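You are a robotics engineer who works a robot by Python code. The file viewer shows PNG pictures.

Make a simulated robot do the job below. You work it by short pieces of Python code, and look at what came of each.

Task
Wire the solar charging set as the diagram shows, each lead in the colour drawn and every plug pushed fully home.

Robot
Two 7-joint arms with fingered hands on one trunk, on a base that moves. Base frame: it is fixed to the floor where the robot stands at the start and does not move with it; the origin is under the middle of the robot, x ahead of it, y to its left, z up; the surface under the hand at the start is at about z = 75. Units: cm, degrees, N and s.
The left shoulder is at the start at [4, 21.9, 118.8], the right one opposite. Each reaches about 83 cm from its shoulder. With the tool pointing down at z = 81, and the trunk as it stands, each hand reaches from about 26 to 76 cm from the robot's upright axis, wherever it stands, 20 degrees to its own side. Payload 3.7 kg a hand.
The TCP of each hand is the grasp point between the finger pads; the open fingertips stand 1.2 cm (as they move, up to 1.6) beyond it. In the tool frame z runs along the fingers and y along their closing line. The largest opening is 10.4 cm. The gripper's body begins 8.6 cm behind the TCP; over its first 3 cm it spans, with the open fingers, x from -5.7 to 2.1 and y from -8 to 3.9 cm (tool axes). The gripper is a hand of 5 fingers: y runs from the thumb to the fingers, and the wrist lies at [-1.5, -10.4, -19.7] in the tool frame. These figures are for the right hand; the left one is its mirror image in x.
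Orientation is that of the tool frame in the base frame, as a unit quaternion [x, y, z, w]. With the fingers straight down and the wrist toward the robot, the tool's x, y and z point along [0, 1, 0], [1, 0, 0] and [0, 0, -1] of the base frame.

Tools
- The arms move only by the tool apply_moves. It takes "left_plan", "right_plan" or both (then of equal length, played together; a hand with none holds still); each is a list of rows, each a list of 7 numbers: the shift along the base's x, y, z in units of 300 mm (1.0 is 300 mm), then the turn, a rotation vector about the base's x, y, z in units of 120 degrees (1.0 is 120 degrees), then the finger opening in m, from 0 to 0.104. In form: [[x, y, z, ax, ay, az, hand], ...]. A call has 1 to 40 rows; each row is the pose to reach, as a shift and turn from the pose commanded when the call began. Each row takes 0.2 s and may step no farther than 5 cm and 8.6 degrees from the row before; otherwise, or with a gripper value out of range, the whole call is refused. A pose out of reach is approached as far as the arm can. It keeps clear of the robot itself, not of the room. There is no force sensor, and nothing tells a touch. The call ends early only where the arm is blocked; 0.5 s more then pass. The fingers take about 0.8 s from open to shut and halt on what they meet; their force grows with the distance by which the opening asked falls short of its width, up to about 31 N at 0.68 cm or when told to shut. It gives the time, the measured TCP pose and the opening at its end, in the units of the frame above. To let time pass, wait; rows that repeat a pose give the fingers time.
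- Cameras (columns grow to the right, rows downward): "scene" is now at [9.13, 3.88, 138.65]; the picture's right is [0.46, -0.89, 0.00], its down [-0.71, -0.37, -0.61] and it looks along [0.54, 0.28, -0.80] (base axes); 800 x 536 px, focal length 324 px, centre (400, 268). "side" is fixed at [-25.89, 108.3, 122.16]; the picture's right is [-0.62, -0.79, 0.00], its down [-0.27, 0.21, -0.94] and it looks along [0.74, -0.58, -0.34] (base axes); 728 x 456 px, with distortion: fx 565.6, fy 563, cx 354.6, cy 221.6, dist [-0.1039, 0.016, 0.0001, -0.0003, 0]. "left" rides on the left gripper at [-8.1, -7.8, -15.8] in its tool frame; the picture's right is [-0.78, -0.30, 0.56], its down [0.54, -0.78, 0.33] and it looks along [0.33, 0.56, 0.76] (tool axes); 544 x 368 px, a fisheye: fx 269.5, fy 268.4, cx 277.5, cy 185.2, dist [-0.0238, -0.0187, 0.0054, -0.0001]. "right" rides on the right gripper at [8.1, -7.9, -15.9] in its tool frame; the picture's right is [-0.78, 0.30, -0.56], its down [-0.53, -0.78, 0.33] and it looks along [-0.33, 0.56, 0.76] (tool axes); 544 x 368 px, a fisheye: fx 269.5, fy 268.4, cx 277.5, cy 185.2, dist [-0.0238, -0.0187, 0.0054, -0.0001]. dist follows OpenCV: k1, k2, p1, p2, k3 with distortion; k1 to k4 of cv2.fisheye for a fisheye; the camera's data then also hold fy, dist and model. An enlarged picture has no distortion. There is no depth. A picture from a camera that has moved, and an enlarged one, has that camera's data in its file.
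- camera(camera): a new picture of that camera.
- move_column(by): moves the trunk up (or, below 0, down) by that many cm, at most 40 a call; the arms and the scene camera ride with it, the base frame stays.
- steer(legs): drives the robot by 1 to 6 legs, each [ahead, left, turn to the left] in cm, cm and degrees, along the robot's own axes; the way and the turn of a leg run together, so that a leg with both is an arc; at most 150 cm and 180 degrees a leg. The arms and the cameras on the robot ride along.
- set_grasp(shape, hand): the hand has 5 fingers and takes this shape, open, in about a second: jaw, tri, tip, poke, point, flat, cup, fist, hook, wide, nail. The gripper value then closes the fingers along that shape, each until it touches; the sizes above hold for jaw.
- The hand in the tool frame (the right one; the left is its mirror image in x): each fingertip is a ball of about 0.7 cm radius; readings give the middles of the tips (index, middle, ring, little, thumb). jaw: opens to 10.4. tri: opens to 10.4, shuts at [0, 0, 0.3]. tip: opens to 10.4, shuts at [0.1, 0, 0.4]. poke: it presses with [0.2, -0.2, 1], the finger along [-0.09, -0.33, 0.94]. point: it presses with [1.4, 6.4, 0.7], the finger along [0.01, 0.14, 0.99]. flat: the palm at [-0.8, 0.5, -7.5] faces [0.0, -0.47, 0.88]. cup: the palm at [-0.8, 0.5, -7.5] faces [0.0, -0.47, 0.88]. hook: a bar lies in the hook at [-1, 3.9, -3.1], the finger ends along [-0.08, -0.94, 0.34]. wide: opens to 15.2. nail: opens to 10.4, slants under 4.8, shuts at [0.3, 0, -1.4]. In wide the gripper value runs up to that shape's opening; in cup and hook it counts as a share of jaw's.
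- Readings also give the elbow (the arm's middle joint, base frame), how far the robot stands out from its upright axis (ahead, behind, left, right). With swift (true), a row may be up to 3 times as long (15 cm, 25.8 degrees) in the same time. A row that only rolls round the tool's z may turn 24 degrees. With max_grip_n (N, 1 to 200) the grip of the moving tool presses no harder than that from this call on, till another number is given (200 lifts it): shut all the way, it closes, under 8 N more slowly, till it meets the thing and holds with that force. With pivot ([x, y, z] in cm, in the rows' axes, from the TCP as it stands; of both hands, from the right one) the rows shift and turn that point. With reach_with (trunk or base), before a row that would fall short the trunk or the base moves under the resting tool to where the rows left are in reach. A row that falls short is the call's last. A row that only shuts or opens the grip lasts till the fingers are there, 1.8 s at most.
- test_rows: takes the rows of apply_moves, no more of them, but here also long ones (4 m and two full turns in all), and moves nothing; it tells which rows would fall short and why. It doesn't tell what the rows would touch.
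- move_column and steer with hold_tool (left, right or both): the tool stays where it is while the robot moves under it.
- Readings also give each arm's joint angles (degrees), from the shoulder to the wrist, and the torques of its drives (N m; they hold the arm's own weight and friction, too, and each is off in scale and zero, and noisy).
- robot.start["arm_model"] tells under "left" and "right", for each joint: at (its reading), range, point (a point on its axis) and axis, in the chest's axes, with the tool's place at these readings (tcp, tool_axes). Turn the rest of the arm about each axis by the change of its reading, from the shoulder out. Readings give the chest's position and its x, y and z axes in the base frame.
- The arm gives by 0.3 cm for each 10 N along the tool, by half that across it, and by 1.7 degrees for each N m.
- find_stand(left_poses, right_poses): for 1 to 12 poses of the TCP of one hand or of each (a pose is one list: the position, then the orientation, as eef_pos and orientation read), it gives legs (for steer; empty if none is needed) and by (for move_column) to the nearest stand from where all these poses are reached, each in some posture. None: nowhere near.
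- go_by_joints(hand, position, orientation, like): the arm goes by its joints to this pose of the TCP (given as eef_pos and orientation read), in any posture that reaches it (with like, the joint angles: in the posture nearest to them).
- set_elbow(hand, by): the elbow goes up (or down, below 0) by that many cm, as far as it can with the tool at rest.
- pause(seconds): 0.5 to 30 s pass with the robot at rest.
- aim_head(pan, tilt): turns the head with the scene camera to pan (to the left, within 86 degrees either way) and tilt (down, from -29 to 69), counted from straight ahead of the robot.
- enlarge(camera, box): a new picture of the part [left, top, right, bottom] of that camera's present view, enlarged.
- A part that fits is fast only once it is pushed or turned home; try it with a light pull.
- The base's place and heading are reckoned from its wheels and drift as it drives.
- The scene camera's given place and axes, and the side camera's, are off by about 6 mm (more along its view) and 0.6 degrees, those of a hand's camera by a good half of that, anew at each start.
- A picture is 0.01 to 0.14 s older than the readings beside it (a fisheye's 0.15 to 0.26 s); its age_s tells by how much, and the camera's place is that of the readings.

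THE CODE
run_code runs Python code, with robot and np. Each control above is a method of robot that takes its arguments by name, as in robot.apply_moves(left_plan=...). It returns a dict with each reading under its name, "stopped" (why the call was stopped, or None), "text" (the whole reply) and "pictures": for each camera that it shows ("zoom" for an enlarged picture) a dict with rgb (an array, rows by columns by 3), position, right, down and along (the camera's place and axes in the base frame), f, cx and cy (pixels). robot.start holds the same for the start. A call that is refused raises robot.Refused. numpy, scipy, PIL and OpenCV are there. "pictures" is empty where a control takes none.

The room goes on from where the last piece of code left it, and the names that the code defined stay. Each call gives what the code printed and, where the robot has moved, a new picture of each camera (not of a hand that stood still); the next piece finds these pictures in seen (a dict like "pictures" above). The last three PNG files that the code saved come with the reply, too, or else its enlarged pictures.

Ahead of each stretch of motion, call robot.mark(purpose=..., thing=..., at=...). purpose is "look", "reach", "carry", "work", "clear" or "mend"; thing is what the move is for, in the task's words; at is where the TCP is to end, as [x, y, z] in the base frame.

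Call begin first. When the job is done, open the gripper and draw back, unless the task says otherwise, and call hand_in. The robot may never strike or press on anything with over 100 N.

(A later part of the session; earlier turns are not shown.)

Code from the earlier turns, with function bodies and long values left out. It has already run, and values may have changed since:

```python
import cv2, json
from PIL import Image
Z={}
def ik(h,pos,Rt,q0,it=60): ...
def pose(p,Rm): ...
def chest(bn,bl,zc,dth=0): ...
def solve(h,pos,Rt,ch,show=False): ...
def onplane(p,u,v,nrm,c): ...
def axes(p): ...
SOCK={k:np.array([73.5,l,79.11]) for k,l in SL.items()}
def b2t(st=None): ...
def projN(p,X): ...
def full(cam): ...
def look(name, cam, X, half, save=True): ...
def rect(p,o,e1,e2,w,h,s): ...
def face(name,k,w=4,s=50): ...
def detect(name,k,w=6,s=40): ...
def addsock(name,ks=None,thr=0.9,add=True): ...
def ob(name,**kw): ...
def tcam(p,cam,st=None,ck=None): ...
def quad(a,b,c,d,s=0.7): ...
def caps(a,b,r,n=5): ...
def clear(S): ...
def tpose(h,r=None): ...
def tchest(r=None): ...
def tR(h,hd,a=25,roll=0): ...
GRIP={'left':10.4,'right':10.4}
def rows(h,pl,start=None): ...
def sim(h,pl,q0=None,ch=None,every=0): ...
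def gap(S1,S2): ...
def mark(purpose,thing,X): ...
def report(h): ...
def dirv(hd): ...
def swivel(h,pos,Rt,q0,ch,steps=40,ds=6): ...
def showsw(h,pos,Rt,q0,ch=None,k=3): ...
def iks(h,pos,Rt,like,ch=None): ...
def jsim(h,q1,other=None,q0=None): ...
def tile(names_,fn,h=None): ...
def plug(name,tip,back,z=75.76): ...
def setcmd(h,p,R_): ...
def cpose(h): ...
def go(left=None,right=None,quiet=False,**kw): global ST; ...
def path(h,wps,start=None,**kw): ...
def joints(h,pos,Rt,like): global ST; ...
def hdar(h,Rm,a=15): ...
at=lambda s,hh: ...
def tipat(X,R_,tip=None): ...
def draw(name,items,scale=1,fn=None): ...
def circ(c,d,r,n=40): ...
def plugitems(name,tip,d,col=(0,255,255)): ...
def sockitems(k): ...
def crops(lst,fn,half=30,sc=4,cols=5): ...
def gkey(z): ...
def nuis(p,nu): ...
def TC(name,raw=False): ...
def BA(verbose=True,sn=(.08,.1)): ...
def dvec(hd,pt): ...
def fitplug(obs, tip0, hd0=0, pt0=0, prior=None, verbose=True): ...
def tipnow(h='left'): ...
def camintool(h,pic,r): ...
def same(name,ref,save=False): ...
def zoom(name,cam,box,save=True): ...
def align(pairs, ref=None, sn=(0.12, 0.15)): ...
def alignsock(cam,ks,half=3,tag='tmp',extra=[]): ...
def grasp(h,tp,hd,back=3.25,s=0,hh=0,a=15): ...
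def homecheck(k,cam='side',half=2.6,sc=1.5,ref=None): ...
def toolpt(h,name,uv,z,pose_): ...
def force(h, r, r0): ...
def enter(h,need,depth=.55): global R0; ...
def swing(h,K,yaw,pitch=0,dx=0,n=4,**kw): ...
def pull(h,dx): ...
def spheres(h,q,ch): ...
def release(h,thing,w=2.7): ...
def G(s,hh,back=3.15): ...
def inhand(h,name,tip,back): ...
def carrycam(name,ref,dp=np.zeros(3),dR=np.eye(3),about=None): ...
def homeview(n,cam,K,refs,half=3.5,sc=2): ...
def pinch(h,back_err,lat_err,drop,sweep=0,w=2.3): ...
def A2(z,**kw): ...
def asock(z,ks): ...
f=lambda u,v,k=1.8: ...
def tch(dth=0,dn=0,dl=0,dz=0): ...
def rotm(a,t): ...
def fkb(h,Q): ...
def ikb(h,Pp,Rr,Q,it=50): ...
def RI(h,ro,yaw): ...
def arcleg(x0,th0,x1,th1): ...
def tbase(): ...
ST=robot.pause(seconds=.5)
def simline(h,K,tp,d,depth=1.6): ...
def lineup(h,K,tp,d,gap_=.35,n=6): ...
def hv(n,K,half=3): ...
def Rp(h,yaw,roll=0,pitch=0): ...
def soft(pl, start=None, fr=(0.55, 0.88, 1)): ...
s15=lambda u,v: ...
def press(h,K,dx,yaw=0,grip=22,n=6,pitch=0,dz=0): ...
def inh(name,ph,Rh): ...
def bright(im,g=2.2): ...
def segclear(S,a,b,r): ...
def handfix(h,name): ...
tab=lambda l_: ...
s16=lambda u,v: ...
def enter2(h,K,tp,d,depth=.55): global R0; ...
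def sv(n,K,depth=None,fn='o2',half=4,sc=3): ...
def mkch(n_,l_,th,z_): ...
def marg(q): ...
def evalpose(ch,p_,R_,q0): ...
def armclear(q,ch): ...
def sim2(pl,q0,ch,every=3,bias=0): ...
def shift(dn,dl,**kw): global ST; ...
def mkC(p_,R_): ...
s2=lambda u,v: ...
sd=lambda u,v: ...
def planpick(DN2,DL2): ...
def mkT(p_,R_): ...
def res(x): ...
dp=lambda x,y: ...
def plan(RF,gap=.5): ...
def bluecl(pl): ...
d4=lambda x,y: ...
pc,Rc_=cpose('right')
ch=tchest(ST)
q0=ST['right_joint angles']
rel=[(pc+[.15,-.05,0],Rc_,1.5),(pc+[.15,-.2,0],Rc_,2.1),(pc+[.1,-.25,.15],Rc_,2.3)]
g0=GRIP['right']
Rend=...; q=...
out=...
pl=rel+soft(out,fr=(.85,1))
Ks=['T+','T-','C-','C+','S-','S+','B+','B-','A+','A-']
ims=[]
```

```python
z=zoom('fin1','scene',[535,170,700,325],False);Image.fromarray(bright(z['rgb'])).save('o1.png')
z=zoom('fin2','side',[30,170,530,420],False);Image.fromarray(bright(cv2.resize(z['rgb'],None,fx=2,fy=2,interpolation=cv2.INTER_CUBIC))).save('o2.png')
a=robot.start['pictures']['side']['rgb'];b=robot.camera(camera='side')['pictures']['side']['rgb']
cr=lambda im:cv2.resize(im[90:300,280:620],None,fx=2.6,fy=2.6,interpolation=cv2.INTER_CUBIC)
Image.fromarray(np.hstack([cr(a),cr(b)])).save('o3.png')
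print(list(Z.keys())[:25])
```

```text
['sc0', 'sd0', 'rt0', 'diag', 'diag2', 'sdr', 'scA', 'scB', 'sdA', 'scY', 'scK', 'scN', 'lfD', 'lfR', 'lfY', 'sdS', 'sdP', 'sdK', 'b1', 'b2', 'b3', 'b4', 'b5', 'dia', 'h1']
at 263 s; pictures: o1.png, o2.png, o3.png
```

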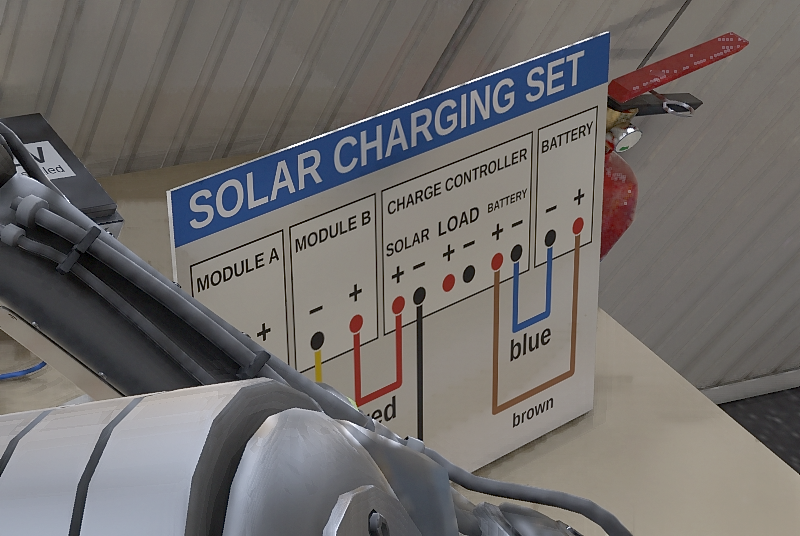

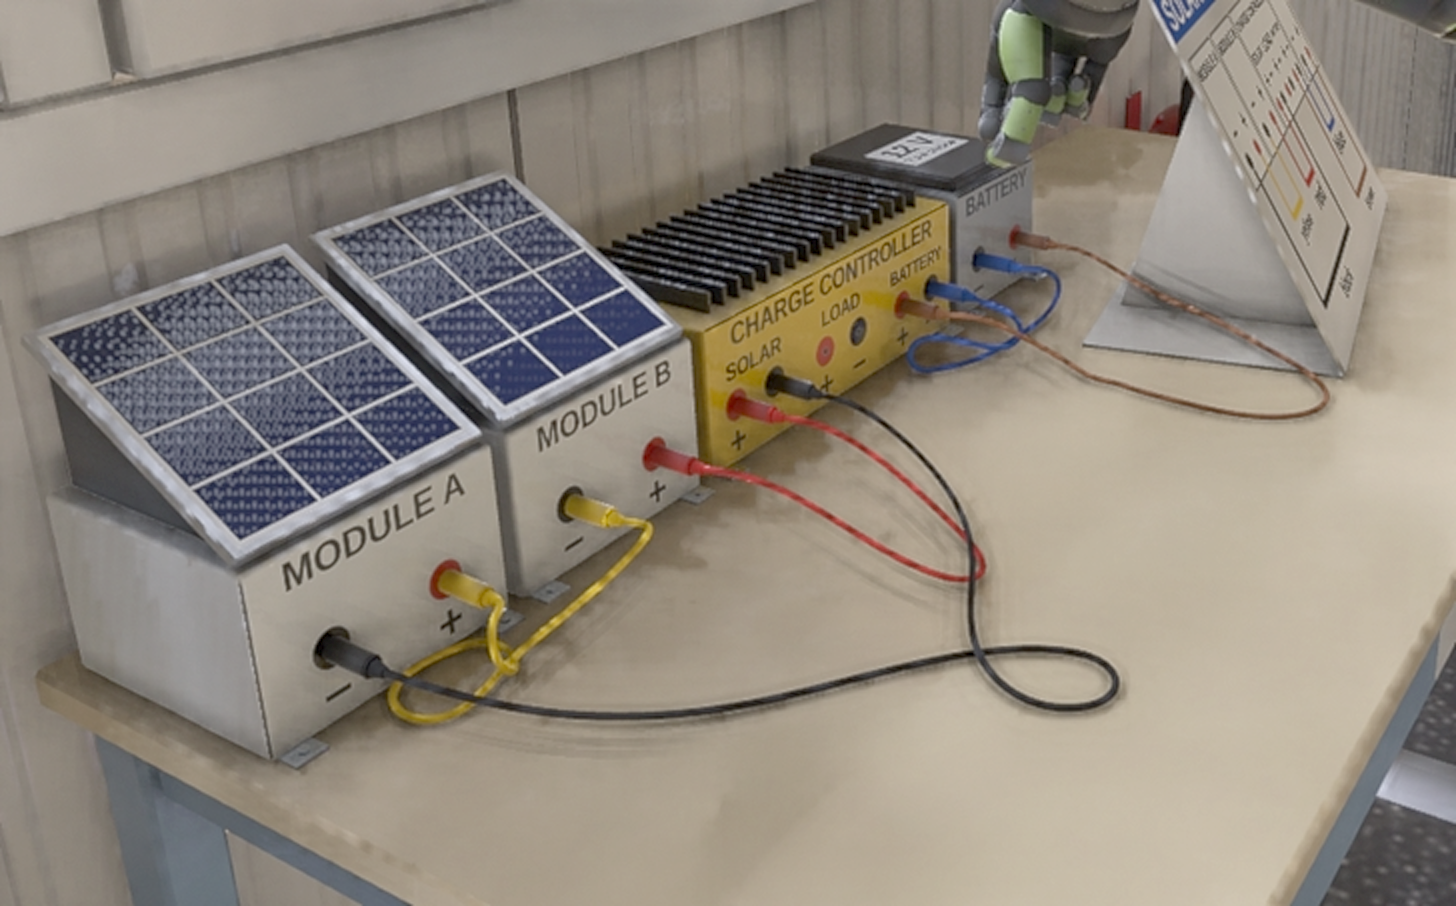

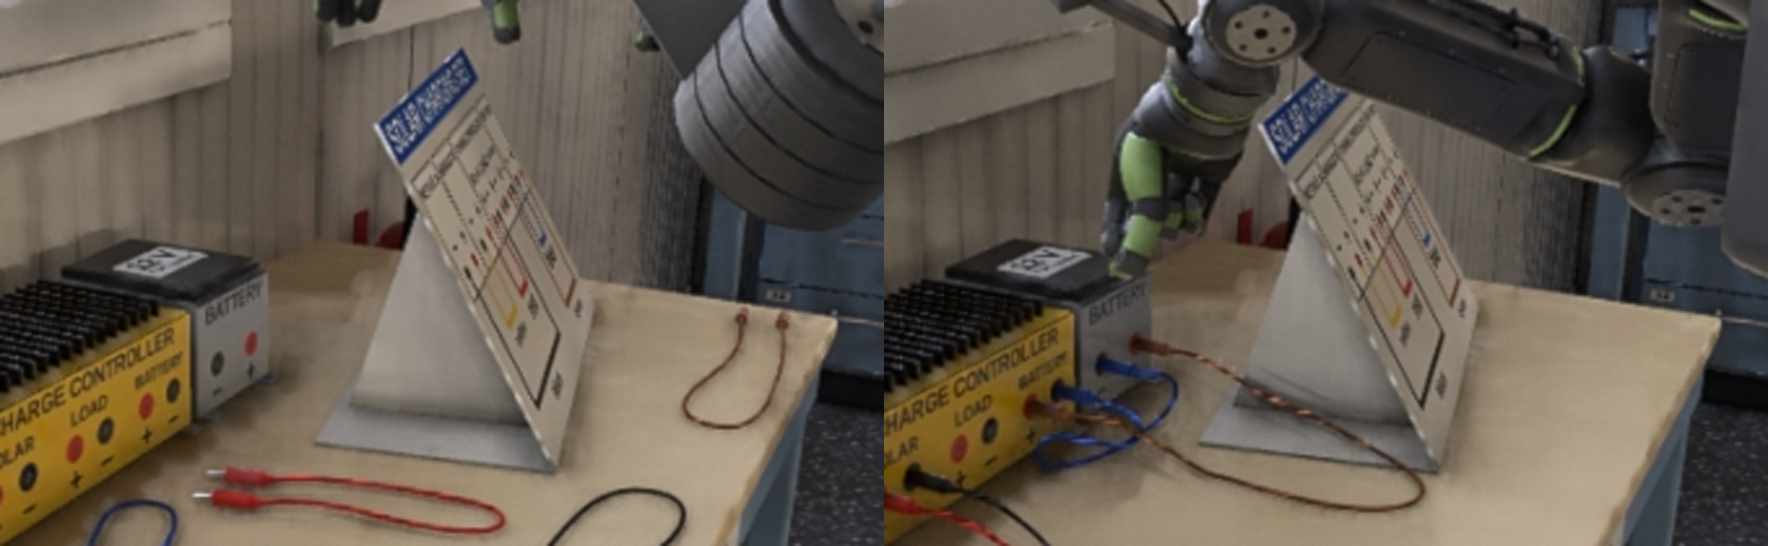

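Request:
hand_in()

```text
Handed in.
```

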